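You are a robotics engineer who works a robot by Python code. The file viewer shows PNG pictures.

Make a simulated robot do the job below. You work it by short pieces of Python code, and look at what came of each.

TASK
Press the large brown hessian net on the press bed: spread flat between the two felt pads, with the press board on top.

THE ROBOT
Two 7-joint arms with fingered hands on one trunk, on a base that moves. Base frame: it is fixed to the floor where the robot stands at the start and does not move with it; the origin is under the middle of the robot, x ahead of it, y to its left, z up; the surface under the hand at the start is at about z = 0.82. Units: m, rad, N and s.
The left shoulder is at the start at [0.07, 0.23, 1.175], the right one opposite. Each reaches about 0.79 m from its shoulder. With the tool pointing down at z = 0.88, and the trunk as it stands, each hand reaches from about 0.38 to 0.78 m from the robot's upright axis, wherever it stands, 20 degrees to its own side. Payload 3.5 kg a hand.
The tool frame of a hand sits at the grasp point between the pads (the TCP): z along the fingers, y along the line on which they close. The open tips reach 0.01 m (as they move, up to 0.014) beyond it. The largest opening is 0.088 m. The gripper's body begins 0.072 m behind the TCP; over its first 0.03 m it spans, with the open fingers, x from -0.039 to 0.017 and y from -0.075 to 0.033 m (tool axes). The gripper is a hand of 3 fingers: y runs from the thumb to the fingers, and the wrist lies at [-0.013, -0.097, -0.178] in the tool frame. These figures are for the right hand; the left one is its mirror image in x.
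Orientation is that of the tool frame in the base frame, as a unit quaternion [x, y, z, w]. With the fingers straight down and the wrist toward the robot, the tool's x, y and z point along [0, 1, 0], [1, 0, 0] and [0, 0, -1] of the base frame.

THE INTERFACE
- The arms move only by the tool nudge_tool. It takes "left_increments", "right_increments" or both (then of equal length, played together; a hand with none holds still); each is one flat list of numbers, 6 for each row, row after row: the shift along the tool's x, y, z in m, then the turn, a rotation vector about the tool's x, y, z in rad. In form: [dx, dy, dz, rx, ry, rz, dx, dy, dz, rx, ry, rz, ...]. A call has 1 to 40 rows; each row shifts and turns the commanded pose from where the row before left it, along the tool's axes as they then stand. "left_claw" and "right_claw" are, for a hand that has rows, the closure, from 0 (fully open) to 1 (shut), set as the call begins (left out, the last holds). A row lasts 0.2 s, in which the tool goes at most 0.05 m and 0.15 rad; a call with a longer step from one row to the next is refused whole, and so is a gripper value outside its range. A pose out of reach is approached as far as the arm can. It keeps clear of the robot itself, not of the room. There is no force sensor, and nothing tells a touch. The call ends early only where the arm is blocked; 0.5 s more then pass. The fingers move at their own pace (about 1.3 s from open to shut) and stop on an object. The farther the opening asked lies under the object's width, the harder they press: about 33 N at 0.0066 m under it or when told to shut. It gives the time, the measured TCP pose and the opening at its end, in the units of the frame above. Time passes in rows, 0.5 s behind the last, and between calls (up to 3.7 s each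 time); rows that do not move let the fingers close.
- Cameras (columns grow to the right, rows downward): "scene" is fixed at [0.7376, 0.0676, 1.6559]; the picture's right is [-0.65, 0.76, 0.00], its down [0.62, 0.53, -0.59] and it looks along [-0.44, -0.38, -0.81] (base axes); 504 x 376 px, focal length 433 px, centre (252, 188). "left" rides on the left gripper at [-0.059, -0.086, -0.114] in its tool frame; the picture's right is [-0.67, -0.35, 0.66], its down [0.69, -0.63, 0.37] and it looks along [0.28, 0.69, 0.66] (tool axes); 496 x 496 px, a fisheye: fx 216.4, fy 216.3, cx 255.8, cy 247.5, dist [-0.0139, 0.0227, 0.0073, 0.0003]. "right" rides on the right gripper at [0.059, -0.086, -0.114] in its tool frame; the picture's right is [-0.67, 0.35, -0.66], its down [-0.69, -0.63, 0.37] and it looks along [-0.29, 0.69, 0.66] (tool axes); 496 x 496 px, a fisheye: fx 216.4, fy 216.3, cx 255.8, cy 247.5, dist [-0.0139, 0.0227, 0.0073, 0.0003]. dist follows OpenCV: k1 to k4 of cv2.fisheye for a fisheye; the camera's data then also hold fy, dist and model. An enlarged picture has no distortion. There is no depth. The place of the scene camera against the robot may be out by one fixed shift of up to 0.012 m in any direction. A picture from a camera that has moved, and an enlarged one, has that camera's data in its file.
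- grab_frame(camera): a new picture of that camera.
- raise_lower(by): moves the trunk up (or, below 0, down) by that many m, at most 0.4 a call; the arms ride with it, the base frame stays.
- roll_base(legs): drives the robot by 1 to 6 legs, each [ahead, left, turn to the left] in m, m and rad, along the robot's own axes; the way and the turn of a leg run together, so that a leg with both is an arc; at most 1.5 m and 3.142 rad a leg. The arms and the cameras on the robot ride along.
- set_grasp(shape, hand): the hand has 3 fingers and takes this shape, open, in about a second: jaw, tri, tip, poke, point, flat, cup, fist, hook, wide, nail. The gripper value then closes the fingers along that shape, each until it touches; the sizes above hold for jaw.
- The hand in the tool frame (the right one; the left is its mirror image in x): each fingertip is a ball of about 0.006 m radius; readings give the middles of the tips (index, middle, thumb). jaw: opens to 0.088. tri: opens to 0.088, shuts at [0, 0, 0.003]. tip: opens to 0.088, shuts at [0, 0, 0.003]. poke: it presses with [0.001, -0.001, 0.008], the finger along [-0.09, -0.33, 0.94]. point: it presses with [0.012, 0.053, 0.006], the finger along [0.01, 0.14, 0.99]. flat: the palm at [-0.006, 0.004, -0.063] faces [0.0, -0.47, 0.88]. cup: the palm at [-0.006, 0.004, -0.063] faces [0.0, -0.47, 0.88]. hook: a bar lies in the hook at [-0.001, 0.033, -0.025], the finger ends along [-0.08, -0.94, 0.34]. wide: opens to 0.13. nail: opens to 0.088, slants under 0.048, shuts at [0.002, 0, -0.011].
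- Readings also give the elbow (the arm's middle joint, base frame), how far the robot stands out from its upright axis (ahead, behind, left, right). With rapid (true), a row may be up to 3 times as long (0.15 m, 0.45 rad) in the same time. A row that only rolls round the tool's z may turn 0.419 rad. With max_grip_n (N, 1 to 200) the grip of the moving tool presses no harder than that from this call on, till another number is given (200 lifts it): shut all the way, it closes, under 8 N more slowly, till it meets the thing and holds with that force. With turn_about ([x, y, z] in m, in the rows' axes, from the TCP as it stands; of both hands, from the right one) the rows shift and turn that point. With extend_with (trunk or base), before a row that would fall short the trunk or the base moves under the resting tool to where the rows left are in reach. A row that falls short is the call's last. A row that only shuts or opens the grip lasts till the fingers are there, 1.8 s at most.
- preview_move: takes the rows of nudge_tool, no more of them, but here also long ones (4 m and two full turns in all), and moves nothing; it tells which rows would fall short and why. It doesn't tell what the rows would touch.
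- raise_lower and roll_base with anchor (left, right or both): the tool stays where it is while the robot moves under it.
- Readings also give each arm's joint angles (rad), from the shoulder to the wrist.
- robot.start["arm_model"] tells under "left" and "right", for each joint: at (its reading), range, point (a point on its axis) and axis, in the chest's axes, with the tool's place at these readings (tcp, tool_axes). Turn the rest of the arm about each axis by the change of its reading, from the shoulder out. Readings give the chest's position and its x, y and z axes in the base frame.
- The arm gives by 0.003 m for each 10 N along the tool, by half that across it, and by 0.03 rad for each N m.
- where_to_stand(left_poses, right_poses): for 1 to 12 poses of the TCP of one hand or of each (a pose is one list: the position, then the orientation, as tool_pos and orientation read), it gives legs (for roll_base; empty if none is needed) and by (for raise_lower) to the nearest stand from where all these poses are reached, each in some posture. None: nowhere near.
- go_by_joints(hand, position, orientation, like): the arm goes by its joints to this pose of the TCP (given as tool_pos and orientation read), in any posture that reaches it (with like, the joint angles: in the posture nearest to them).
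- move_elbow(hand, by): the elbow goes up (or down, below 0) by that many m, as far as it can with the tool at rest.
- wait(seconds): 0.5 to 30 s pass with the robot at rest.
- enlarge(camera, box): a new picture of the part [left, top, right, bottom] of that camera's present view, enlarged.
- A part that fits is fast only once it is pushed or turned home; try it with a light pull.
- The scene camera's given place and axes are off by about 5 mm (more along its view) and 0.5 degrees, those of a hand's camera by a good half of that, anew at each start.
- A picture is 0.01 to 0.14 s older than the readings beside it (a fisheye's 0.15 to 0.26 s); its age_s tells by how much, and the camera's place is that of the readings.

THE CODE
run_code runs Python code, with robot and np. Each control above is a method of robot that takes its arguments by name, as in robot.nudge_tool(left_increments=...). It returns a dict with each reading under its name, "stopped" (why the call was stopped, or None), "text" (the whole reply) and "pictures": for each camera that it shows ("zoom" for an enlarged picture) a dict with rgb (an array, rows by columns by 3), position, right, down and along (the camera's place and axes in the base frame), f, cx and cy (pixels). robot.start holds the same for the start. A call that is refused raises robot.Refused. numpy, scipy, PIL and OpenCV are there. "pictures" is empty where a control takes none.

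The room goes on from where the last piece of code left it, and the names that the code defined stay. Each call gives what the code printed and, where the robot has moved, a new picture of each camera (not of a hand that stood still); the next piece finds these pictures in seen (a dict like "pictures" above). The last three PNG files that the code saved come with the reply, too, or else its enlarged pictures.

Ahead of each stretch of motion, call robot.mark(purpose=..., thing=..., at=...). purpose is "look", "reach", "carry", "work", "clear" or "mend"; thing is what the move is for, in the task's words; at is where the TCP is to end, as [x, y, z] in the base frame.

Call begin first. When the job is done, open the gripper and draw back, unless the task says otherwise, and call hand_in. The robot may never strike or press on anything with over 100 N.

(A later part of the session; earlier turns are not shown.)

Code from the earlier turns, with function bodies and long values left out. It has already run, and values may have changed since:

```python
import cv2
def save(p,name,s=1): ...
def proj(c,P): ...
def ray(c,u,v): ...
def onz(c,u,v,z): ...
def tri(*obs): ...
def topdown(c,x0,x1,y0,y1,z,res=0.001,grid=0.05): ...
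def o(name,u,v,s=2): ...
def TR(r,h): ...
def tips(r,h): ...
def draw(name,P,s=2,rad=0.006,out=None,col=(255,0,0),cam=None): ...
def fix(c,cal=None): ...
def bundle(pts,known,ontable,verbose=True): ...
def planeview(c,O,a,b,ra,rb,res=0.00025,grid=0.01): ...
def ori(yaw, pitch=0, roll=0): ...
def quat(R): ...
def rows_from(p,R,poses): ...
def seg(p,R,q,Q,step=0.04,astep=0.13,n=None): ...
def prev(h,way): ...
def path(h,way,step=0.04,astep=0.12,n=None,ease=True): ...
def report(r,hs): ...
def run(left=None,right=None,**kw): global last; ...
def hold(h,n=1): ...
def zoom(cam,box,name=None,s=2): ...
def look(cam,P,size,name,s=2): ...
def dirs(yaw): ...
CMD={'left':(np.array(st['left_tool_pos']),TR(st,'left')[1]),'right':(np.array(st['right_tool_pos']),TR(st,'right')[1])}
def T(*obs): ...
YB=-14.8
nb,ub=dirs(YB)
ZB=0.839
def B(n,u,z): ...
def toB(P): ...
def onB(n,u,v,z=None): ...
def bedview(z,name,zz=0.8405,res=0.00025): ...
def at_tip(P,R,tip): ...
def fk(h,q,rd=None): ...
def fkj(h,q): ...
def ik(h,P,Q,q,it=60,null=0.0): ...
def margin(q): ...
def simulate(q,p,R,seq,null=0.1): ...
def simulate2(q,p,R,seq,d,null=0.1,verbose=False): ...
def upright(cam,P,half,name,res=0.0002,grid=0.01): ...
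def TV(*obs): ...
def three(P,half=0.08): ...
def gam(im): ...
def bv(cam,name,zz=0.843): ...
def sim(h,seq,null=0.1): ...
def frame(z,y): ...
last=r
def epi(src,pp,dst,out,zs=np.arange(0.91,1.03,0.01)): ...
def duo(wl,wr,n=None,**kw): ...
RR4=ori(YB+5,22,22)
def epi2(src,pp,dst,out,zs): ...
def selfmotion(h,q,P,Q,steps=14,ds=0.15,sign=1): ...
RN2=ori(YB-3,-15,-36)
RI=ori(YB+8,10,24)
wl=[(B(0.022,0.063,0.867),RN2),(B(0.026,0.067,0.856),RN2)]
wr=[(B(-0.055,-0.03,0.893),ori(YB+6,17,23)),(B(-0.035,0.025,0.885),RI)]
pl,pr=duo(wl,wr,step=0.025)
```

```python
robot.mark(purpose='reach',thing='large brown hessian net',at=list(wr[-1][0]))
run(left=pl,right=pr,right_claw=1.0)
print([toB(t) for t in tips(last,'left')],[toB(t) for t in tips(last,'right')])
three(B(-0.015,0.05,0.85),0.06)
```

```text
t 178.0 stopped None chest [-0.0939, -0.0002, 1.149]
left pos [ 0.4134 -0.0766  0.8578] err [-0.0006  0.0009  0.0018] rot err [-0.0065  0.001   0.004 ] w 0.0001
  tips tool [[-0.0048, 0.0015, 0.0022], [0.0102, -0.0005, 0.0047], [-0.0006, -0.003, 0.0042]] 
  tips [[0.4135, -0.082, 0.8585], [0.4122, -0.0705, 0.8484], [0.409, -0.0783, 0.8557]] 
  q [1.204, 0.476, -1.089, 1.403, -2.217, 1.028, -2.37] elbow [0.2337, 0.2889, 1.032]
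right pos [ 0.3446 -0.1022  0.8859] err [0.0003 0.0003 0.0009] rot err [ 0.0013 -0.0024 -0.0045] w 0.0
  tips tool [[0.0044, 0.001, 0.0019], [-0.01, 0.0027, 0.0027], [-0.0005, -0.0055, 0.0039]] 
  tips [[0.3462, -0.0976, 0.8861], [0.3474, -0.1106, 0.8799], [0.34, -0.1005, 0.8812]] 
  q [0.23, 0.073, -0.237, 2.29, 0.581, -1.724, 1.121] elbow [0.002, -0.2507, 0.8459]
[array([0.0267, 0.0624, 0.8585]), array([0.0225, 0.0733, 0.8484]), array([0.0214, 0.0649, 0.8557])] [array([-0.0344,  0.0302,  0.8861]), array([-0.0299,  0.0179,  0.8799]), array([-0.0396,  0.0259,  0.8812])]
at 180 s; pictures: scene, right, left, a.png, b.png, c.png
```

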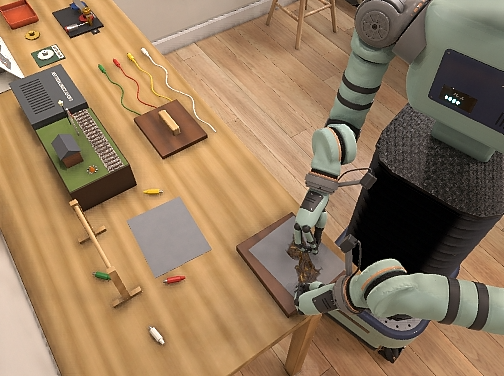

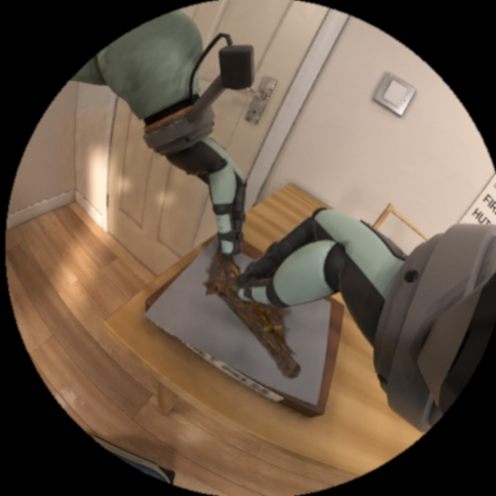

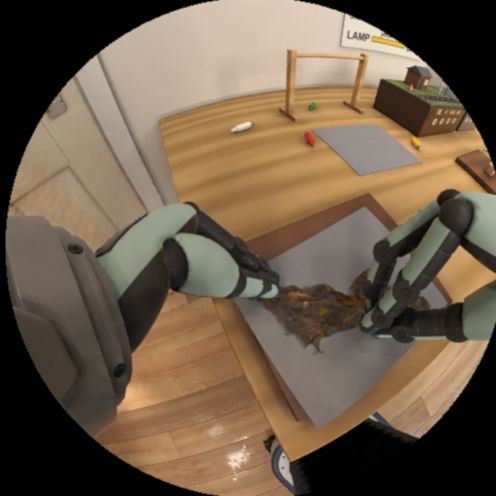

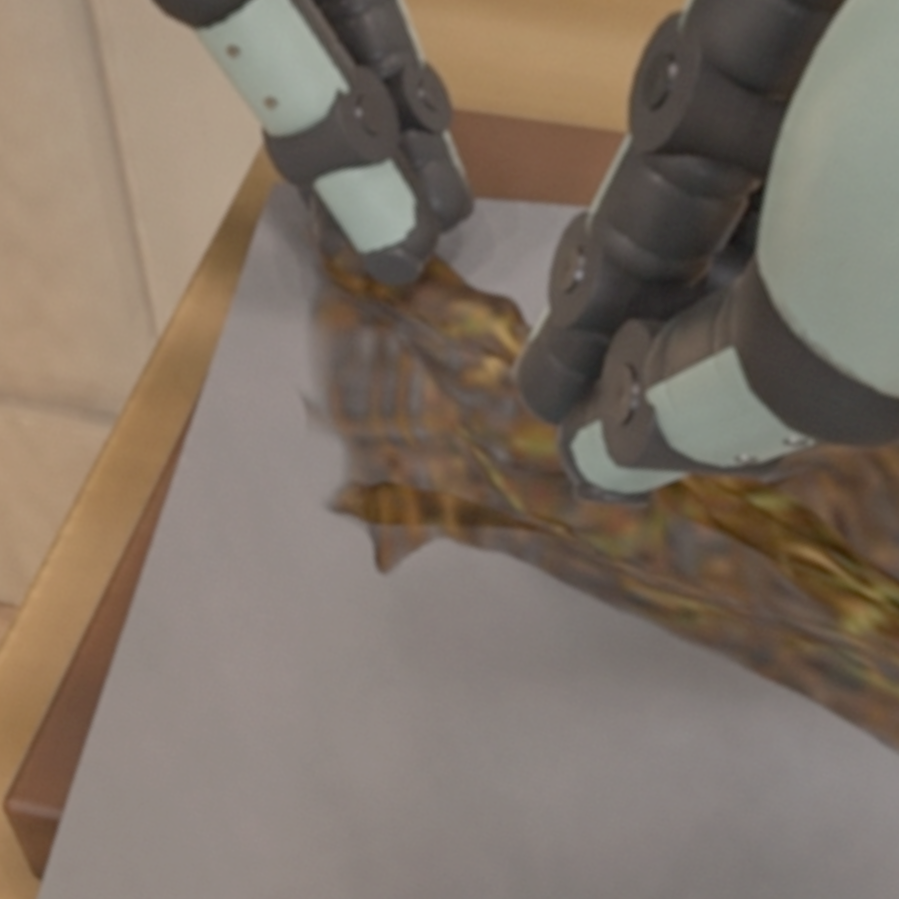

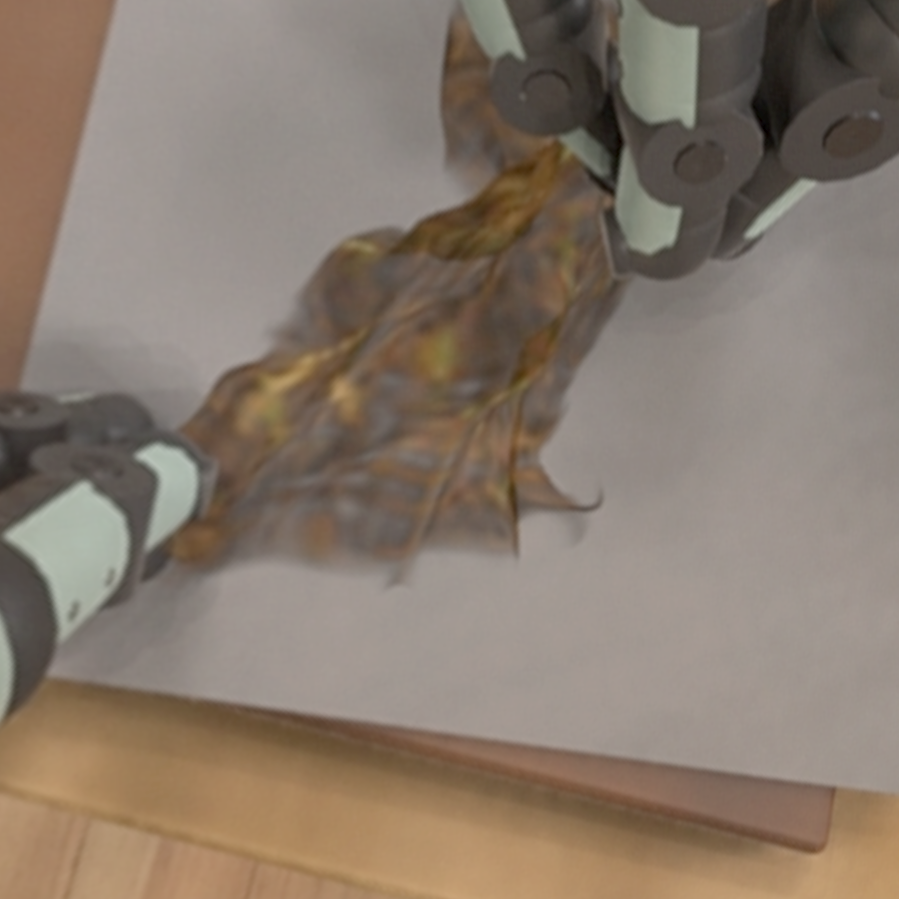

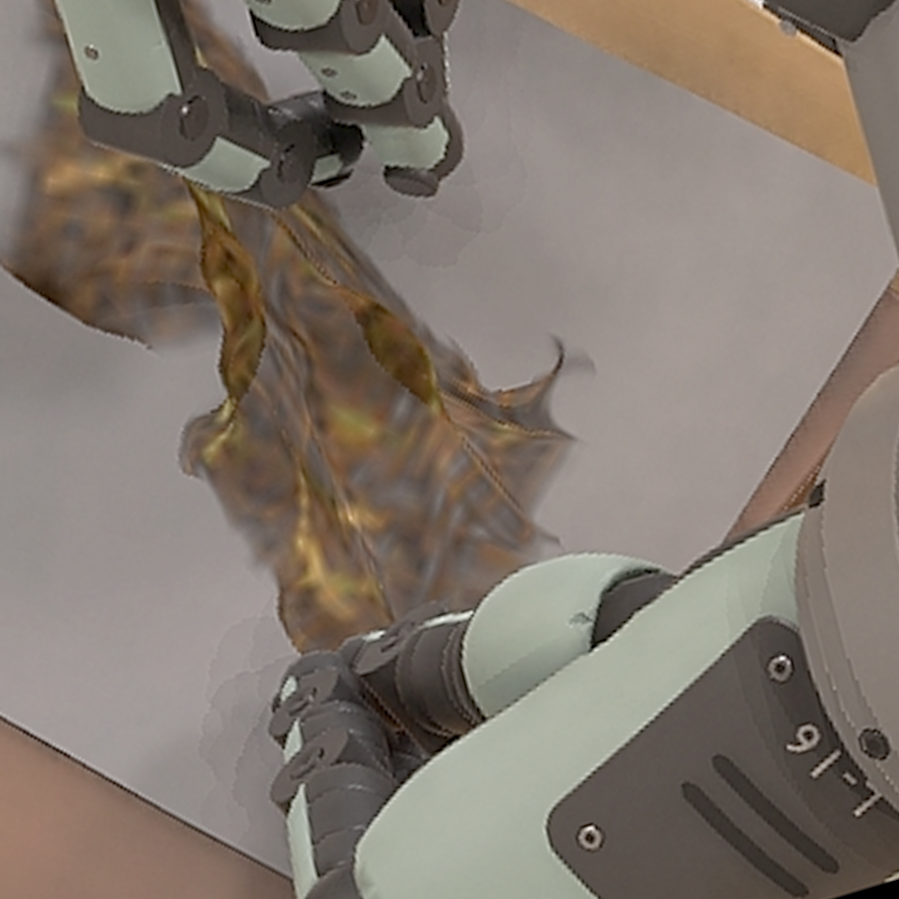

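```python
print('tip',TV(('b',598,500),('c',558,345),('a',385,570)))
print('ridge end',TV(('b',517,550),('c',575,438),('a',335,505)))
print('spike2',TV(('b',395,585),('c',558,542),('a',305,398)))
print('junction',TV(('b',490,403),('c',445,412)))
print('blob',TV(('b',440,355),('c',355,420),('a',535,440)))
print('yellow',TV(('b',343,398),('c',365,520),('a',487,372)))
print('near edge',TV(('b',540,455),('c',485,390),('a',437,538)))
bv('scene','s'); bv('left','l'); bv('right','r')
```

```text
tip (array([-0.0361,  0.0525,  0.8502]), [0.0006, 0.0003, 0.0008])
ridge end (array([-0.0269,  0.0618,  0.8493]), [0.0009, 0.0003, 0.0006])
spike2 (array([-0.0124,  0.0702,  0.8523]), [0.0006, 0.0004, 0.0005])
junction (array([-0.0188,  0.0448,  0.8516]), [0.0018, 0.0018])
blob (array([-0.0108,  0.0381,  0.8508]), [0.0005, 0.0006, 0.0011])
yellow (array([0.0002, 0.0475, 0.8507]), [0.0008, 0.0001, 0.0008])
near edge (array([-0.0268,  0.0477,  0.8465]), [0.0008, 0.0006, 0.0012])
at 186 s; pictures: s.png, l.png, r.png
```

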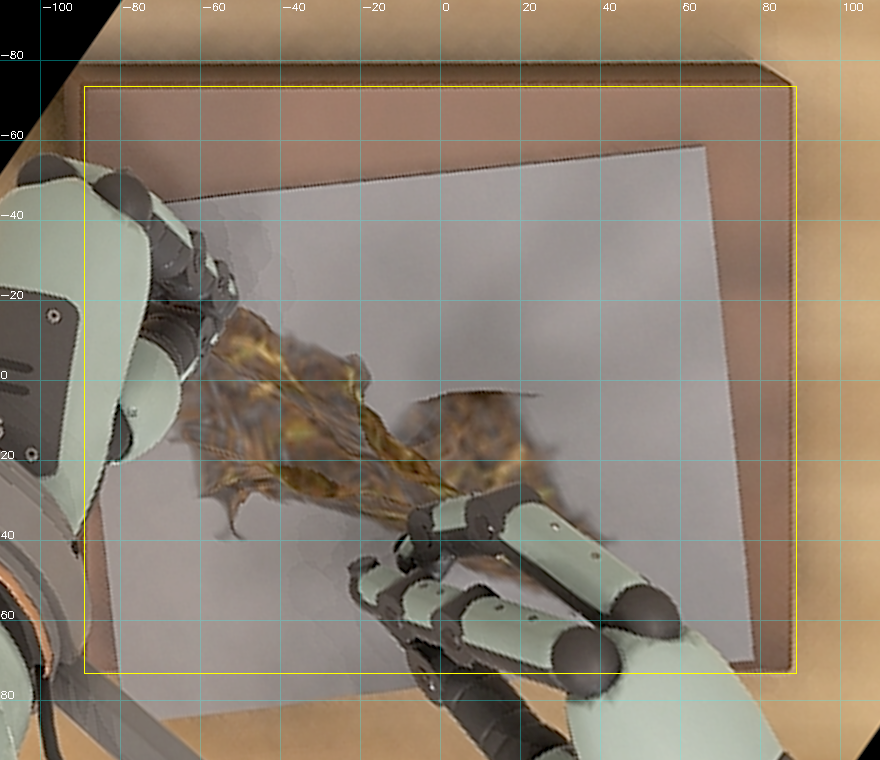

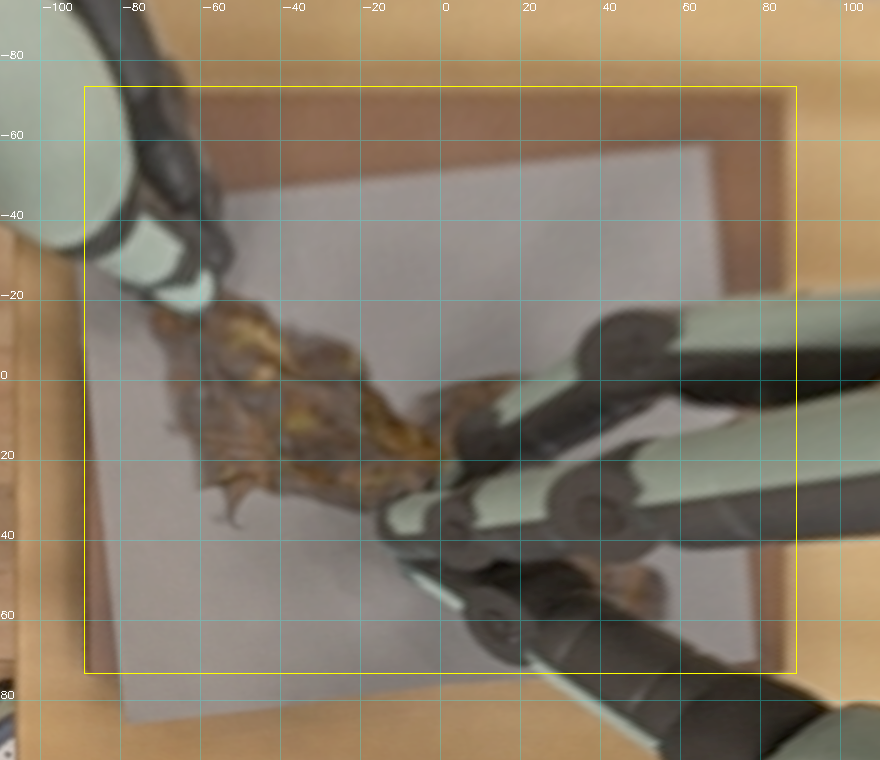

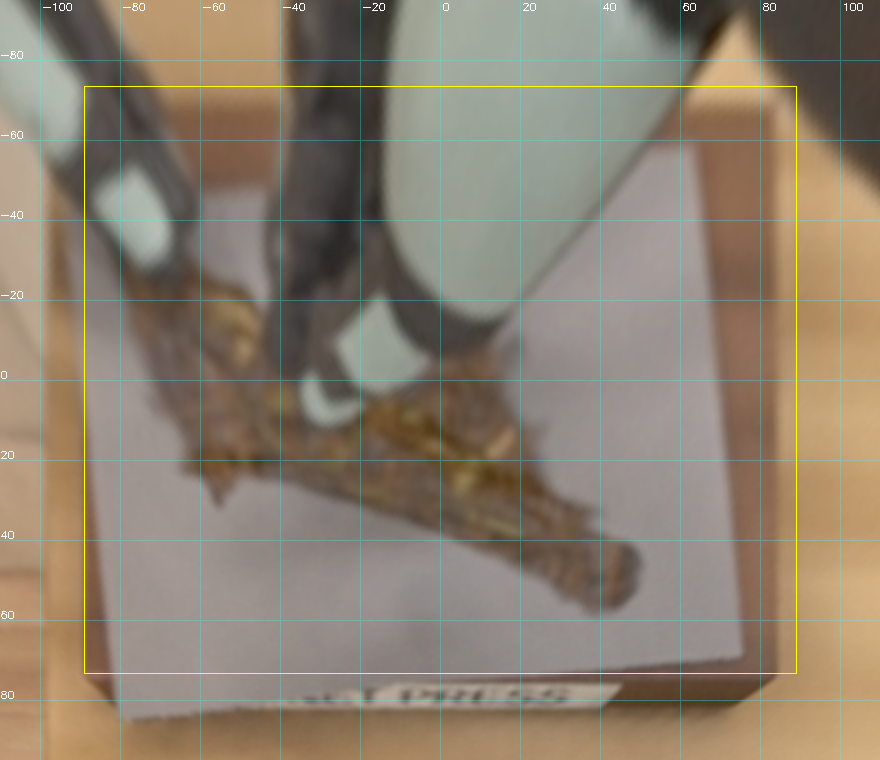

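```python
robot.mark(purpose='work',thing='large brown hessian net',at=list(B(-0.07,0.063,0.853)))
p1=path('right',[(B(-0.015,0.054,0.874),RI),(B(-0.010,0.060,0.860),RI),(B(-0.010,0.060,0.853),RI)],step=0.015)
p2=[(B(-0.010-0.005*i,0.060+0.0002*i,0.853),RI) for i in range(1,7)]
run(right=p1+p2)
print([toB(t) for t in tips(last,'right')])
three(B(-0.025,0.05,0.848),0.06)
```

```text
t 188.7 stopped None chest [-0.0944, -0.0003, 1.1496]
right pos [ 0.35   -0.0663  0.8538] err [ 0.0013 -0.0001  0.0008] rot err [-0.0002 -0.0096 -0.0047] w 0.0
  tips tool [[0.0036, 0.002, 0.0032], [-0.0099, 0.0062, 0.0038], [-0.0034, -0.0023, 0.003]] 
  tips [[0.3528, -0.062, 0.8527], [0.3565, -0.0747, 0.8476], [0.3483, -0.068, 0.8493]] 
  q [0.283, 0.22, -0.449, 2.175, 0.445, -1.562, 1.326] elbow [0.0168, -0.2885, 0.8511]
[array([-0.0371,  0.0663,  0.8527]), array([-0.0303,  0.055 ,  0.8476]), array([-0.0399,  0.0594,  0.8493])]
at 189 s; pictures: scene, right, a.png, b.png, c.png
```

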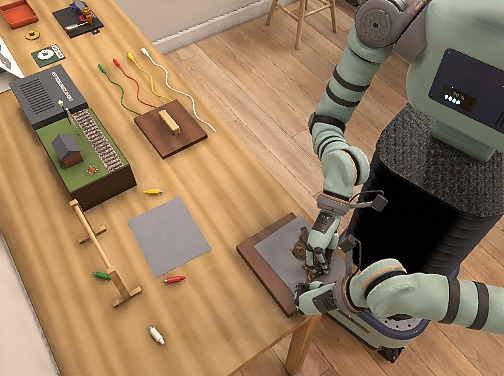

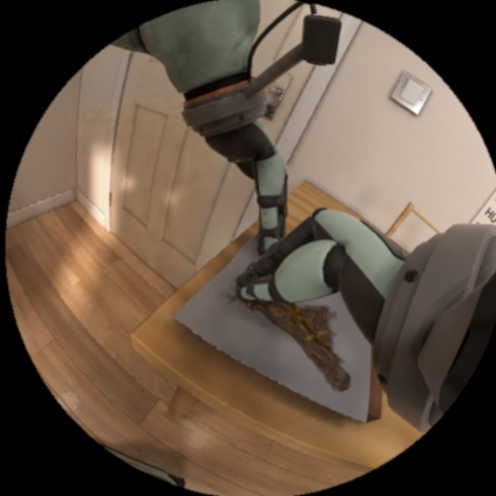

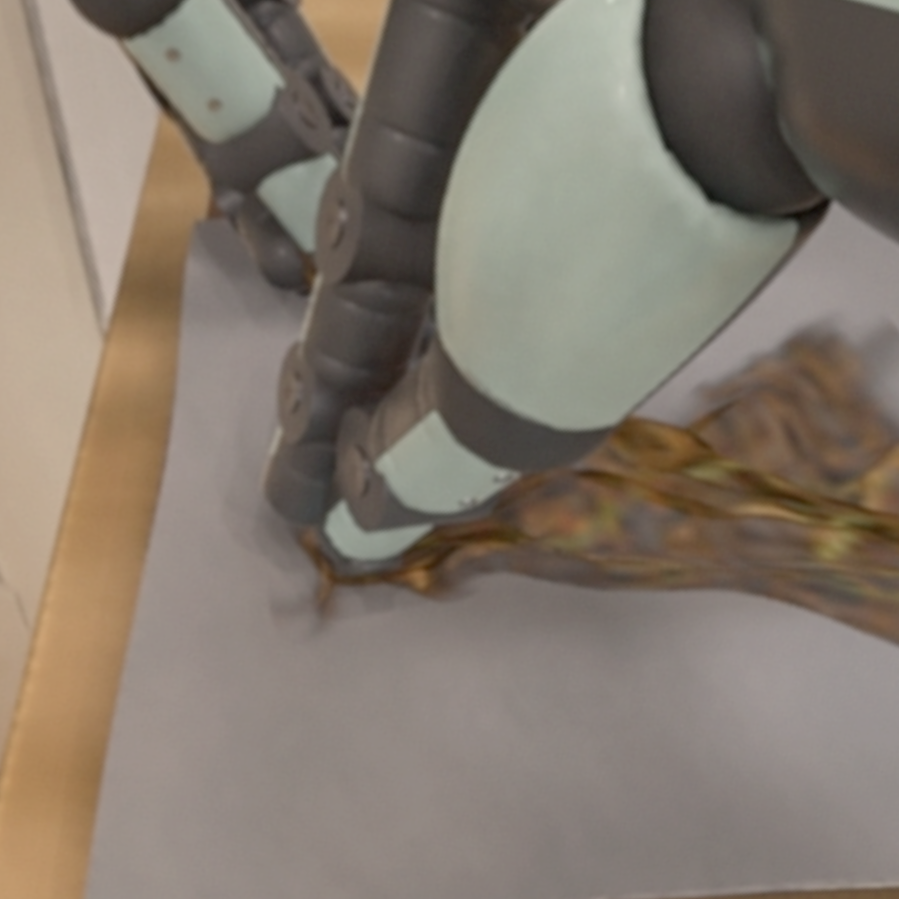

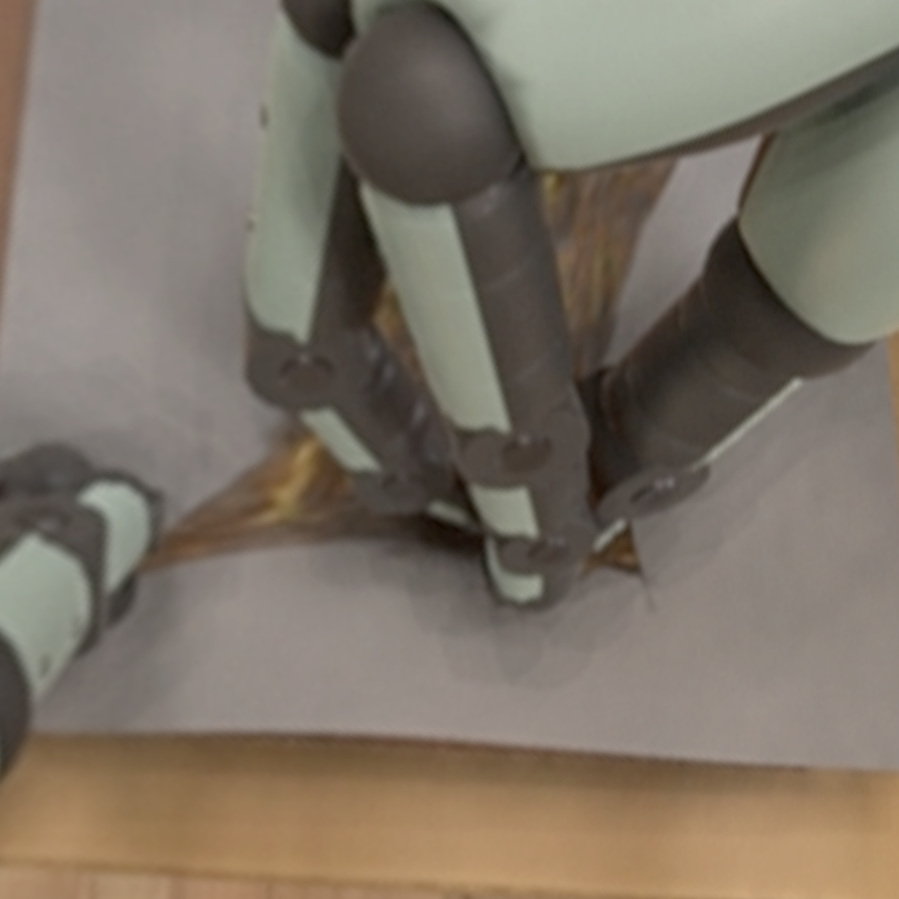

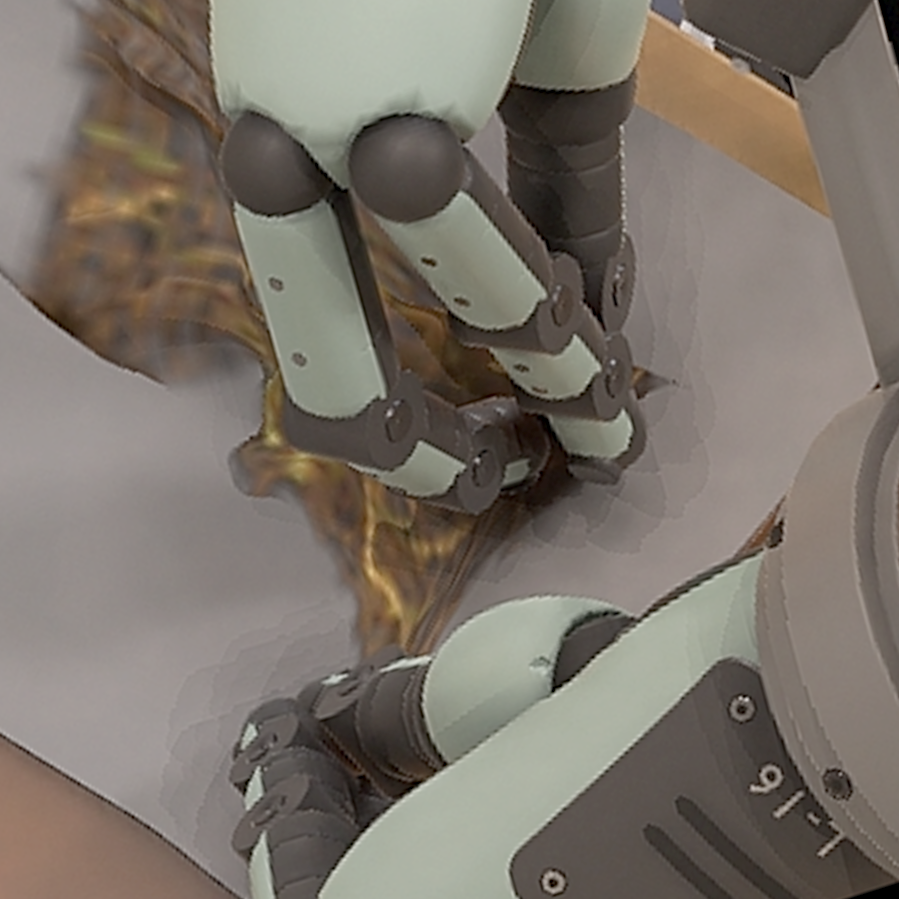

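```python
def bv2(cam,name,zz=0.843,c=(-0.02,0.0)):
    z=look(cam,B(c[0],c[1],ZB),0.34 if cam!='scene' else 0.28,None); res=0.00028
    im=planeview(fix(z),B(0,0,zz),-ub,-nb,(-0.125,0.115),(-0.09,0.13),res=res,grid=0.02)
    cv2.rectangle(im,(int((0.125-0.089)/res),int((0.09-0.0735)/res)),(int((0.125+0.089)/res),int((0.09+0.0735)/res)),(255,255,0),1)
    save(gam(im),name+'.png')
bv2('scene','s'); bv2('left','l'); bv2('right','r')
print(last['left_tool_pos'],[toB(t) for t in tips(last,'left')],last['left_fingertips'])
```

```text
[0.4122, -0.0768, 0.8565] [array([0.025 , 0.0605, 0.8566]), array([0.0201, 0.073 , 0.8477]), array([0.0186, 0.0653, 0.8544])] [[-0.0056, 0.0011, 0.0036], [0.0102, -0.0019, 0.0044], [0.0003, -0.0047, 0.004]]
at 189 s; pictures: s.png, l.png, r.png
```

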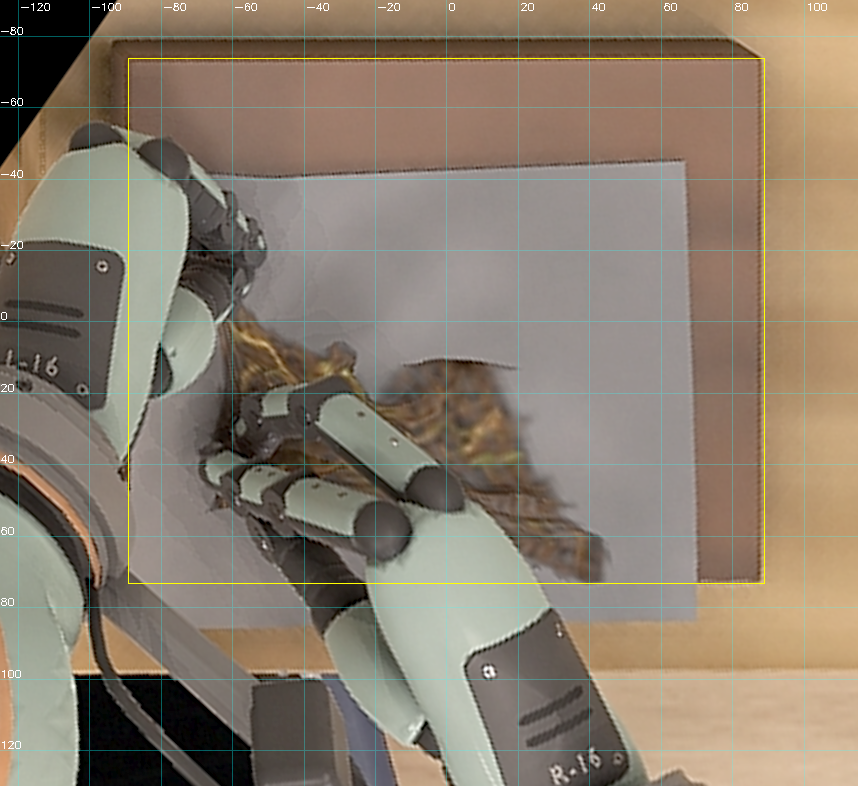

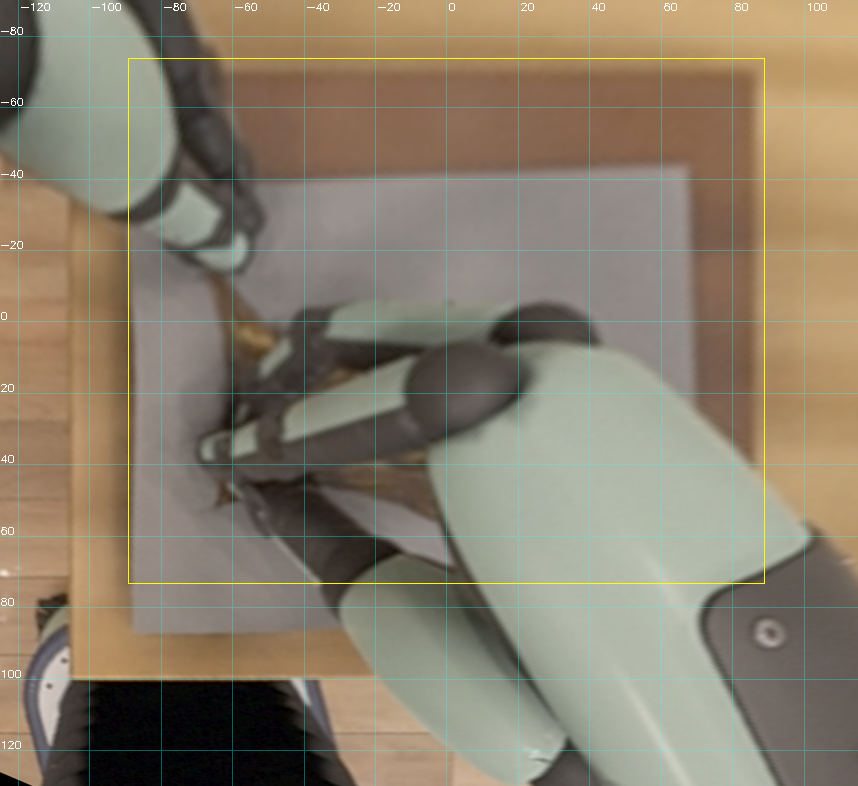

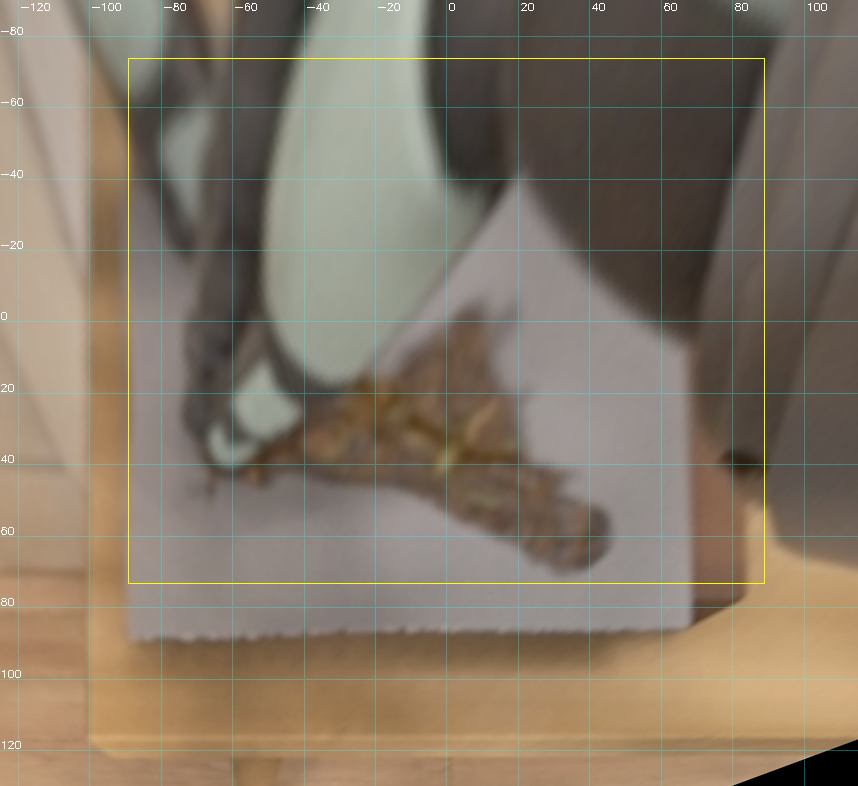

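```python
l0=toB(CMD['left'][0]); r0=toB(CMD['right'][0])
wl=[(B(l0[0]+0.023,l0[1]-0.012,l0[2]-0.0005),RN2)]
wr=[(B(r0[0]+0.025,r0[1]-0.0105,r0[2]),RI)]
pl,pr=duo(wl,wr,step=0.006)
robot.mark(purpose='mend',thing='felt pad',at=list(wl[0][0]))
run(left=pl,right=pr)
robot.mark(purpose='clear',thing='large brown hessian net',at=list(B(-0.025,0.035,0.882)))
run(right=path('right',[(B(r0[0]+0.025,r0[1]-0.012,0.866),RI),(B(-0.028,0.035,0.884),RI)],step=0.015))
bv2('scene','s'); bv2('left','l'); upright('right',B(-0.0,0.03,0.85),0.07,'a',res=0.00016)
```

```text
dist [0.066 0.066 0.065 0.065 0.065 0.064 0.064]
every row is in reach
t 190.4 stopped None chest [-0.0947, -0.0002, 1.1496]
left pos [ 0.4322 -0.0935  0.8553] err [-0.0009  0.0014 -0.0002] rot err [ 0.0016 -0.0006  0.0013] w 0.0001
  tips tool [[-0.0056, 0.0011, 0.0036], [0.0096, -0.0019, 0.0028], [0.0003, -0.0047, 0.004]] 
  tips [[0.4313, -0.1002, 0.8554], [0.4304, -0.0865, 0.8482], [0.4264, -0.0939, 0.8532]] 
  q [1.248, 0.396, -1.091, 1.253, -2.169, 1.014, -2.438] elbow [0.2403, 0.2635, 1.0363]
right pos [ 0.3706 -0.0829  0.8547] err [ 0.0004 -0.0001  0.0017] rot err [ 0.0028 -0.0042 -0.0033] w 0.0
  tips tool [[0.0036, 0.002, 0.0032], [-0.0094, 0.0042, 0.0029], [-0.0034, -0.0023, 0.003]] 
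  tips [[0.3734, -0.0786, 0.8536], [0.3749, -0.0909, 0.8491], [0.3689, -0.0846, 0.8502]] 
  q [0.321, 0.257, -0.394, 2.126, 0.508, -1.524, 1.292] elbow [0.0305, -0.2985, 0.8585]
t 191.8 stopped None chest [-0.0941, -0.0005, 1.1496]
right pos [ 0.3555 -0.0958  0.8837] err [ 0.0019 -0.0012 -0.0003] rot err [-0.0015 -0.005  -0.0053] w 0.0
  tips tool [[0.0054, 0.0032, 0.0041], [-0.0089, 0.0033, 0.0026], [-0.0007, -0.0042, 0.0033]] 
  tips [[0.3597, -0.0897, 0.8827], [0.3589, -0.1034, 0.8784], [0.3521, -0.0947, 0.8797]] 
  q [0.311, 0.248, -0.34, 2.248, 0.602, -1.682, 1.312] elbow [0.0273, -0.2967, 0.857]
at 193 s; pictures: scene, right, left, s.png, l.png, a.png
```

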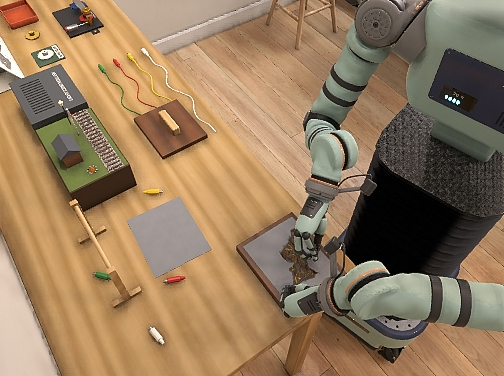

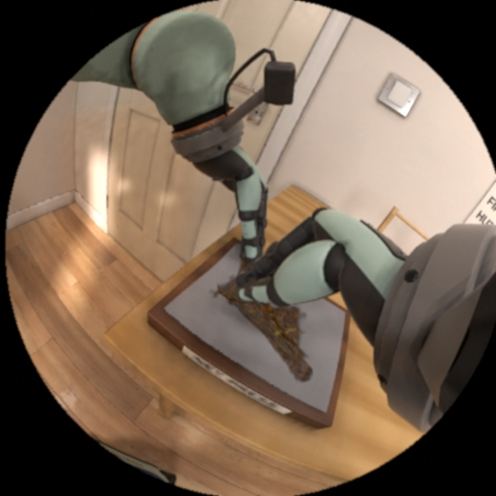

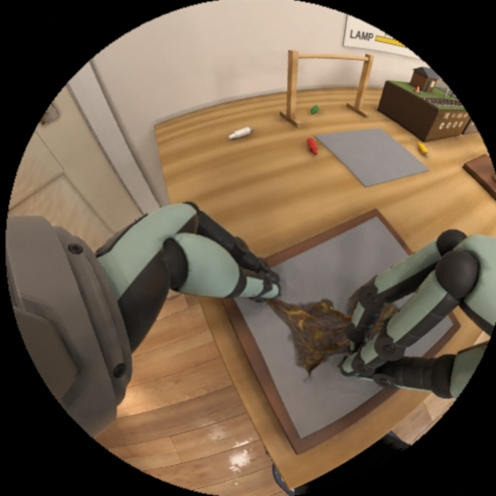

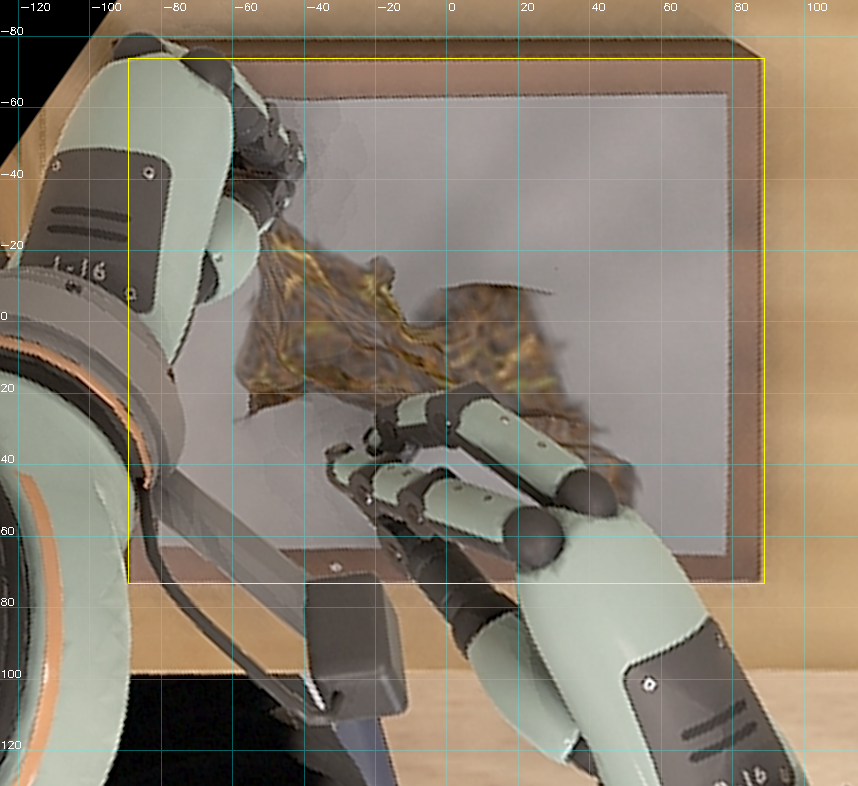

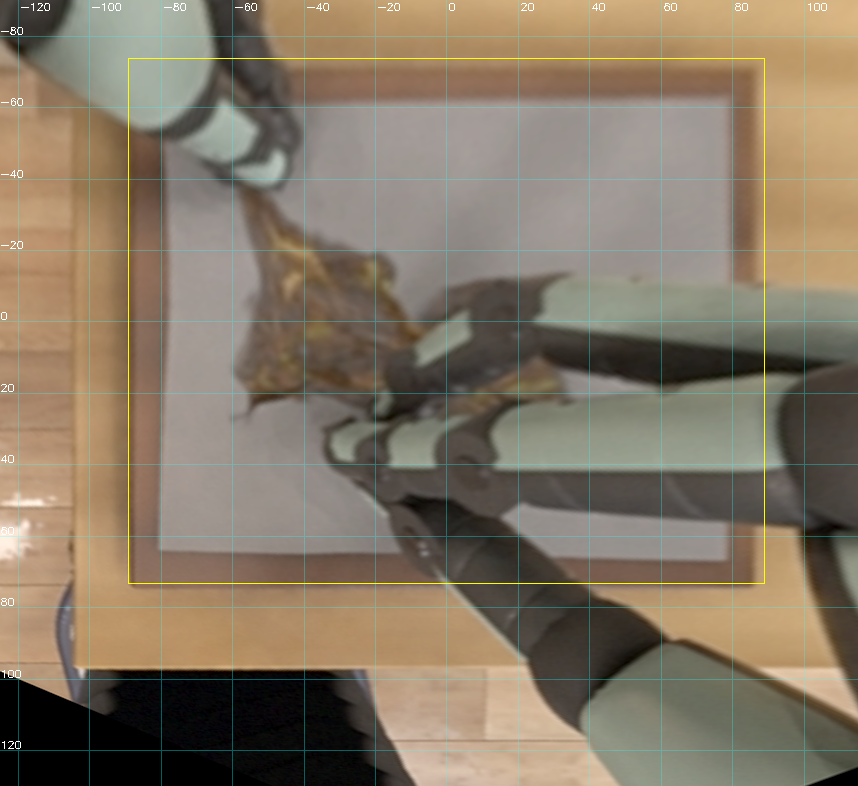

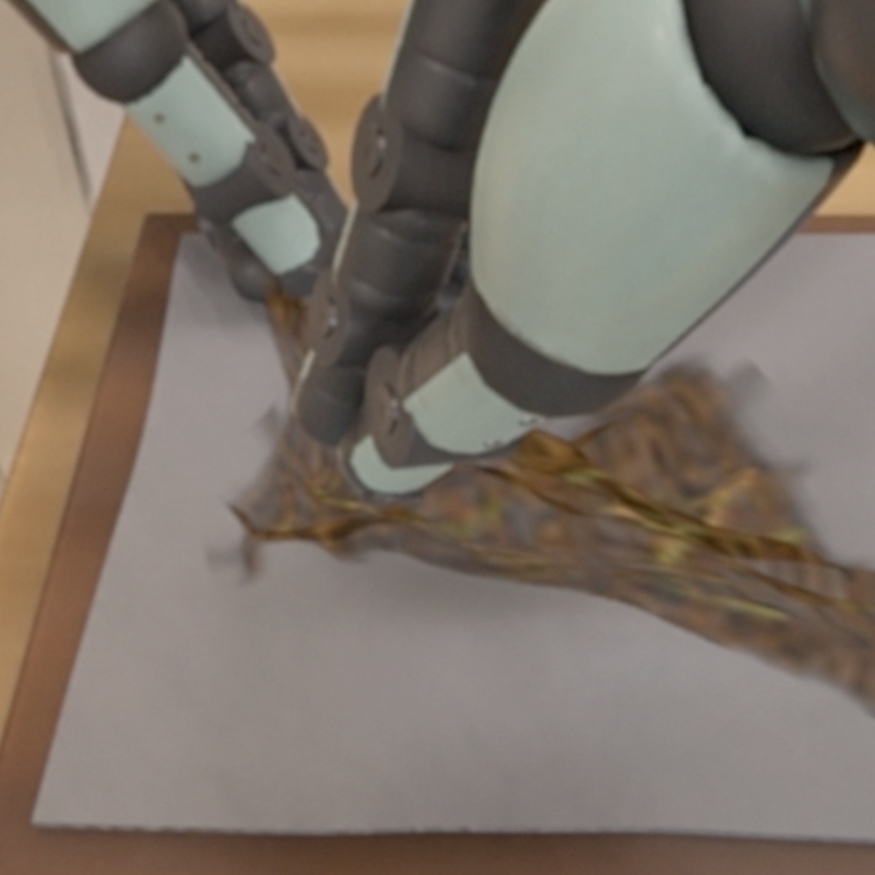

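```python
three(B(-0.008,0.048,0.848),0.035)
```

```text
at 197 s; pictures: a.png, b.png, c.png
```

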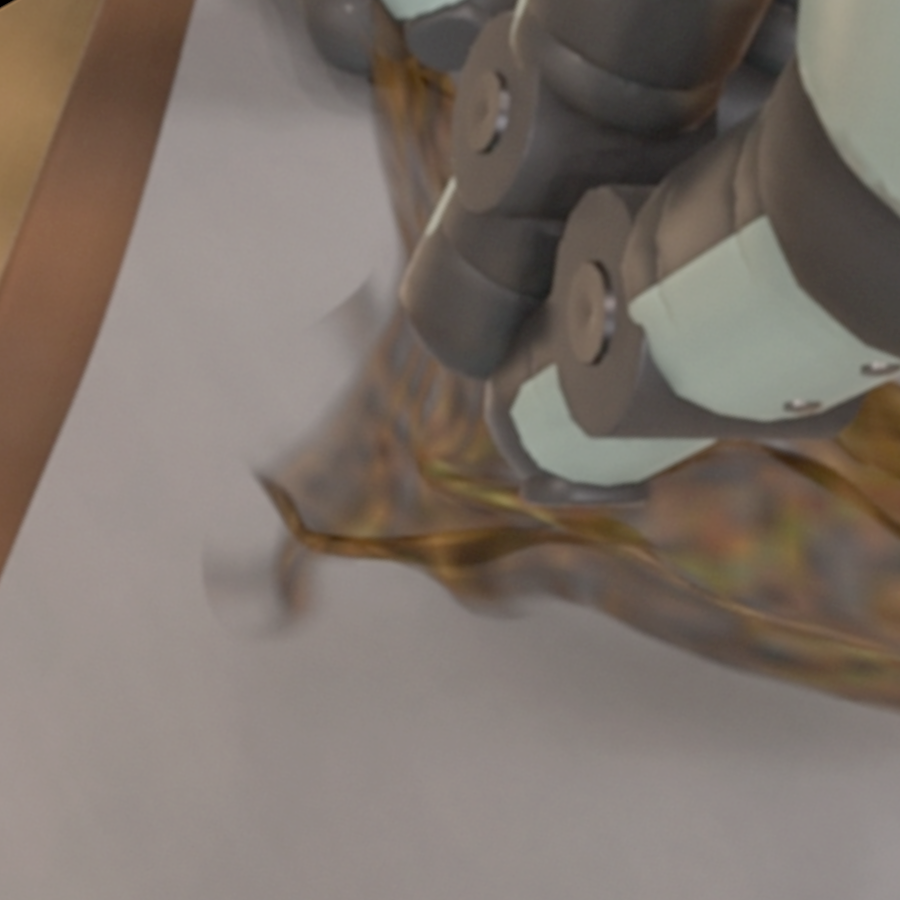

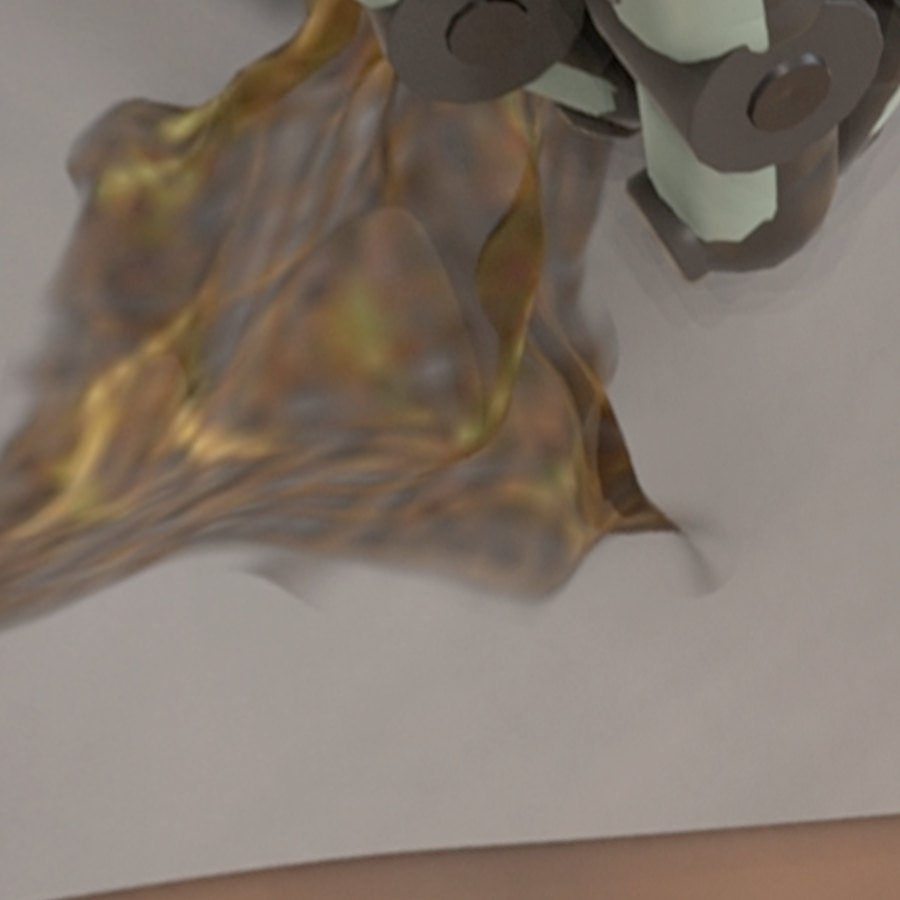

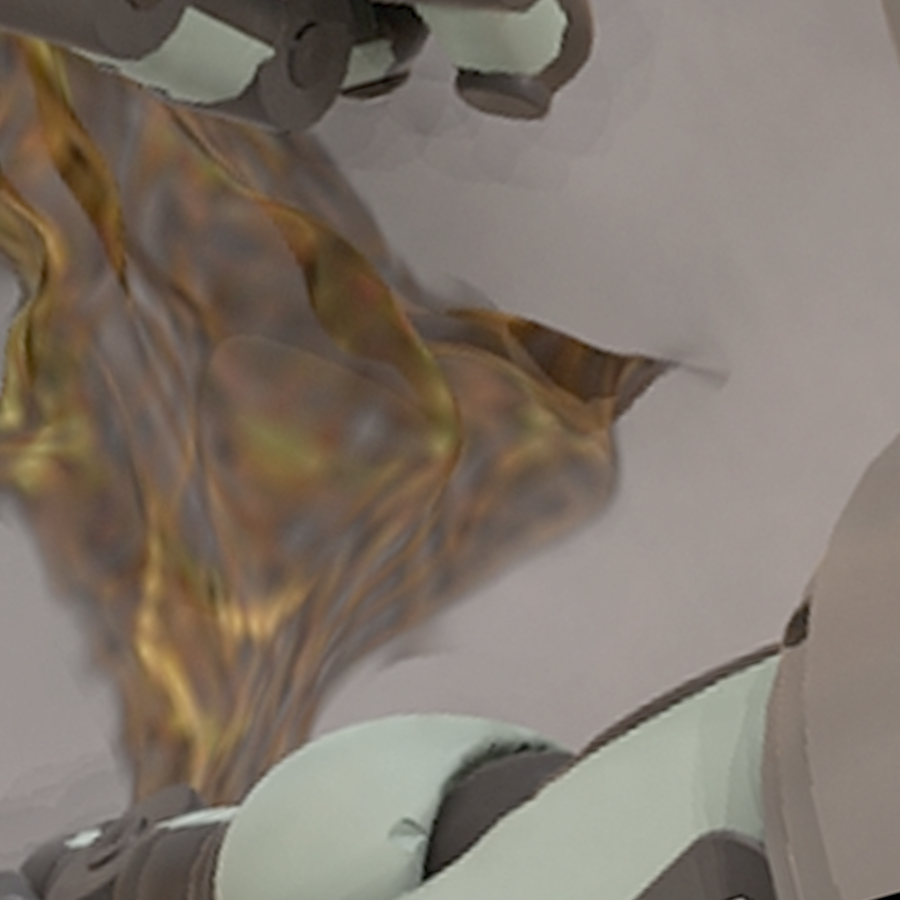

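```python
print('tip',TV(('b',675,528),('c',665,362),('a',290,610)),TV(('b',675,528),('c',665,362)))
print('fringe',TV(('b',712,592),('c',722,385),('a',205,560)))
print('fold',TV(('b',605,530),('c',612,420),('a',310,545)))
print('lobe',TV(('b',545,598),('c',612,500),('a',258,475)))
print('junction',TV(('b',470,440),('c',445,445),('a',428,470)))
print('edge',TV(('b',605,400),('c',500,315),('a',470,595)))
print('blob',TV(('b',358,325),('c',280,448)))
print(last['right_fingertips'])
```

```text
tip (array([-0.0246,  0.0567,  0.8476]), [0.0005, 0.0003, 0.0008]) (array([-0.0245,  0.0563,  0.8474]), [0.0001, 0.0001])
fringe (array([-0.0249,  0.0627,  0.8523]), [0.0011, 0.0011, 0.0009])
fold (array([-0.0186,  0.0564,  0.8476]), [0.0008, 0.0006, 0.0008])
lobe (array([-0.013 ,  0.0611,  0.8486]), [0.0009, 0.001, 0.0011])
junction (array([-0.0092,  0.048 ,  0.8472]), [0.0009, 0.0011, 0.0015])
edge (array([-0.0205,  0.0444,  0.8463]), [0.0008, 0.0011, 0.0002])
blob (array([-0.002 ,  0.0357,  0.8424]), [0.0001, 0.0001])
[[0.0054, 0.0032, 0.0041], [-0.0089, 0.0033, 0.0026], [-0.0007, -0.0042, 0.0033]]
at 197 s; pictures: none, as the robot has not moved
```

```python
RI2=ori(YB+8,3,24)
def tipoff(h,R,i): 
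    d=R@np.array(last[h+'_fingertips'][i]); return np.array([d@nb,d@ub,d[2]])
o=tipoff('right',RI2,1); print(o,tipoff('right',RI2,2))
T=lambda n,u,z:B(n-o[0],u-o[1],z-o[2])
robot.mark(purpose='work',thing='large brown hessian net',at=list(T(-0.05,0.061,0.848)))
p1=path('right',[(T(-0.021,0.052,0.866),RI2),(T(-0.022,0.0555,0.855),RI2),(T(-0.0235,0.056,0.8478),RI2)],step=0.012)
p2=[(T(-0.0235-0.0048*i,0.056+0.0009*i,0.8478),RI2) for i in range(1,6)]
run(right=p1+p2,left=hold('left',1),max_grip_n=10)
print([toB(t) for t in tips(last,'right')])
three(B(-0.02,0.05,0.848),0.06)
```

```text
[ 0.0046 -0.0065 -0.0058] [-0.0041  0.0001 -0.0035]
t 199.2 stopped None chest [-0.0949, -0.0007, 1.1496]
left pos [ 0.4314 -0.0938  0.8559] err [-0.0017  0.0011  0.0004] rot err [ 0.0013 -0.0032  0.0021] w 0.0001
  tips tool [[-0.0077, 0.0002, 0.0029], [0.0086, -0.0006, 0.0032], [-0.0005, -0.0025, 0.0031]] 
  tips [[0.4297, -0.1016, 0.8579], [0.4305, -0.0882, 0.8487], [0.4279, -0.095, 0.8544]] 
  q [1.246, 0.396, -1.091, 1.253, -2.171, 1.012, -2.438] elbow [0.2403, 0.2635, 1.0363]
right pos [ 0.3406 -0.0594  0.855 ] err [ 0.0021 -0.0019  0.0014] rot err [ 0.0022 -0.0062  0.005 ] w 0.0
  tips tool [[0.0046, 0.0001, 0.003], [-0.0081, 0.0042, 0.004], [-0.0022, 0.0006, 0.001]] 
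  tips [[0.3414, -0.054, 0.8542], [0.3445, -0.0656, 0.8483], [0.3411, -0.0611, 0.8532]] 
  q [0.34, 0.22, -0.445, 2.173, 0.614, -1.747, 1.44] elbow [0.0368, -0.2902, 0.8592]
[array([-0.0502,  0.0711,  0.8542]), array([-0.0442,  0.0607,  0.8483]), array([-0.0486,  0.0642,  0.8532])]
at 201 s; pictures: scene, right, a.png, b.png, c.png
```

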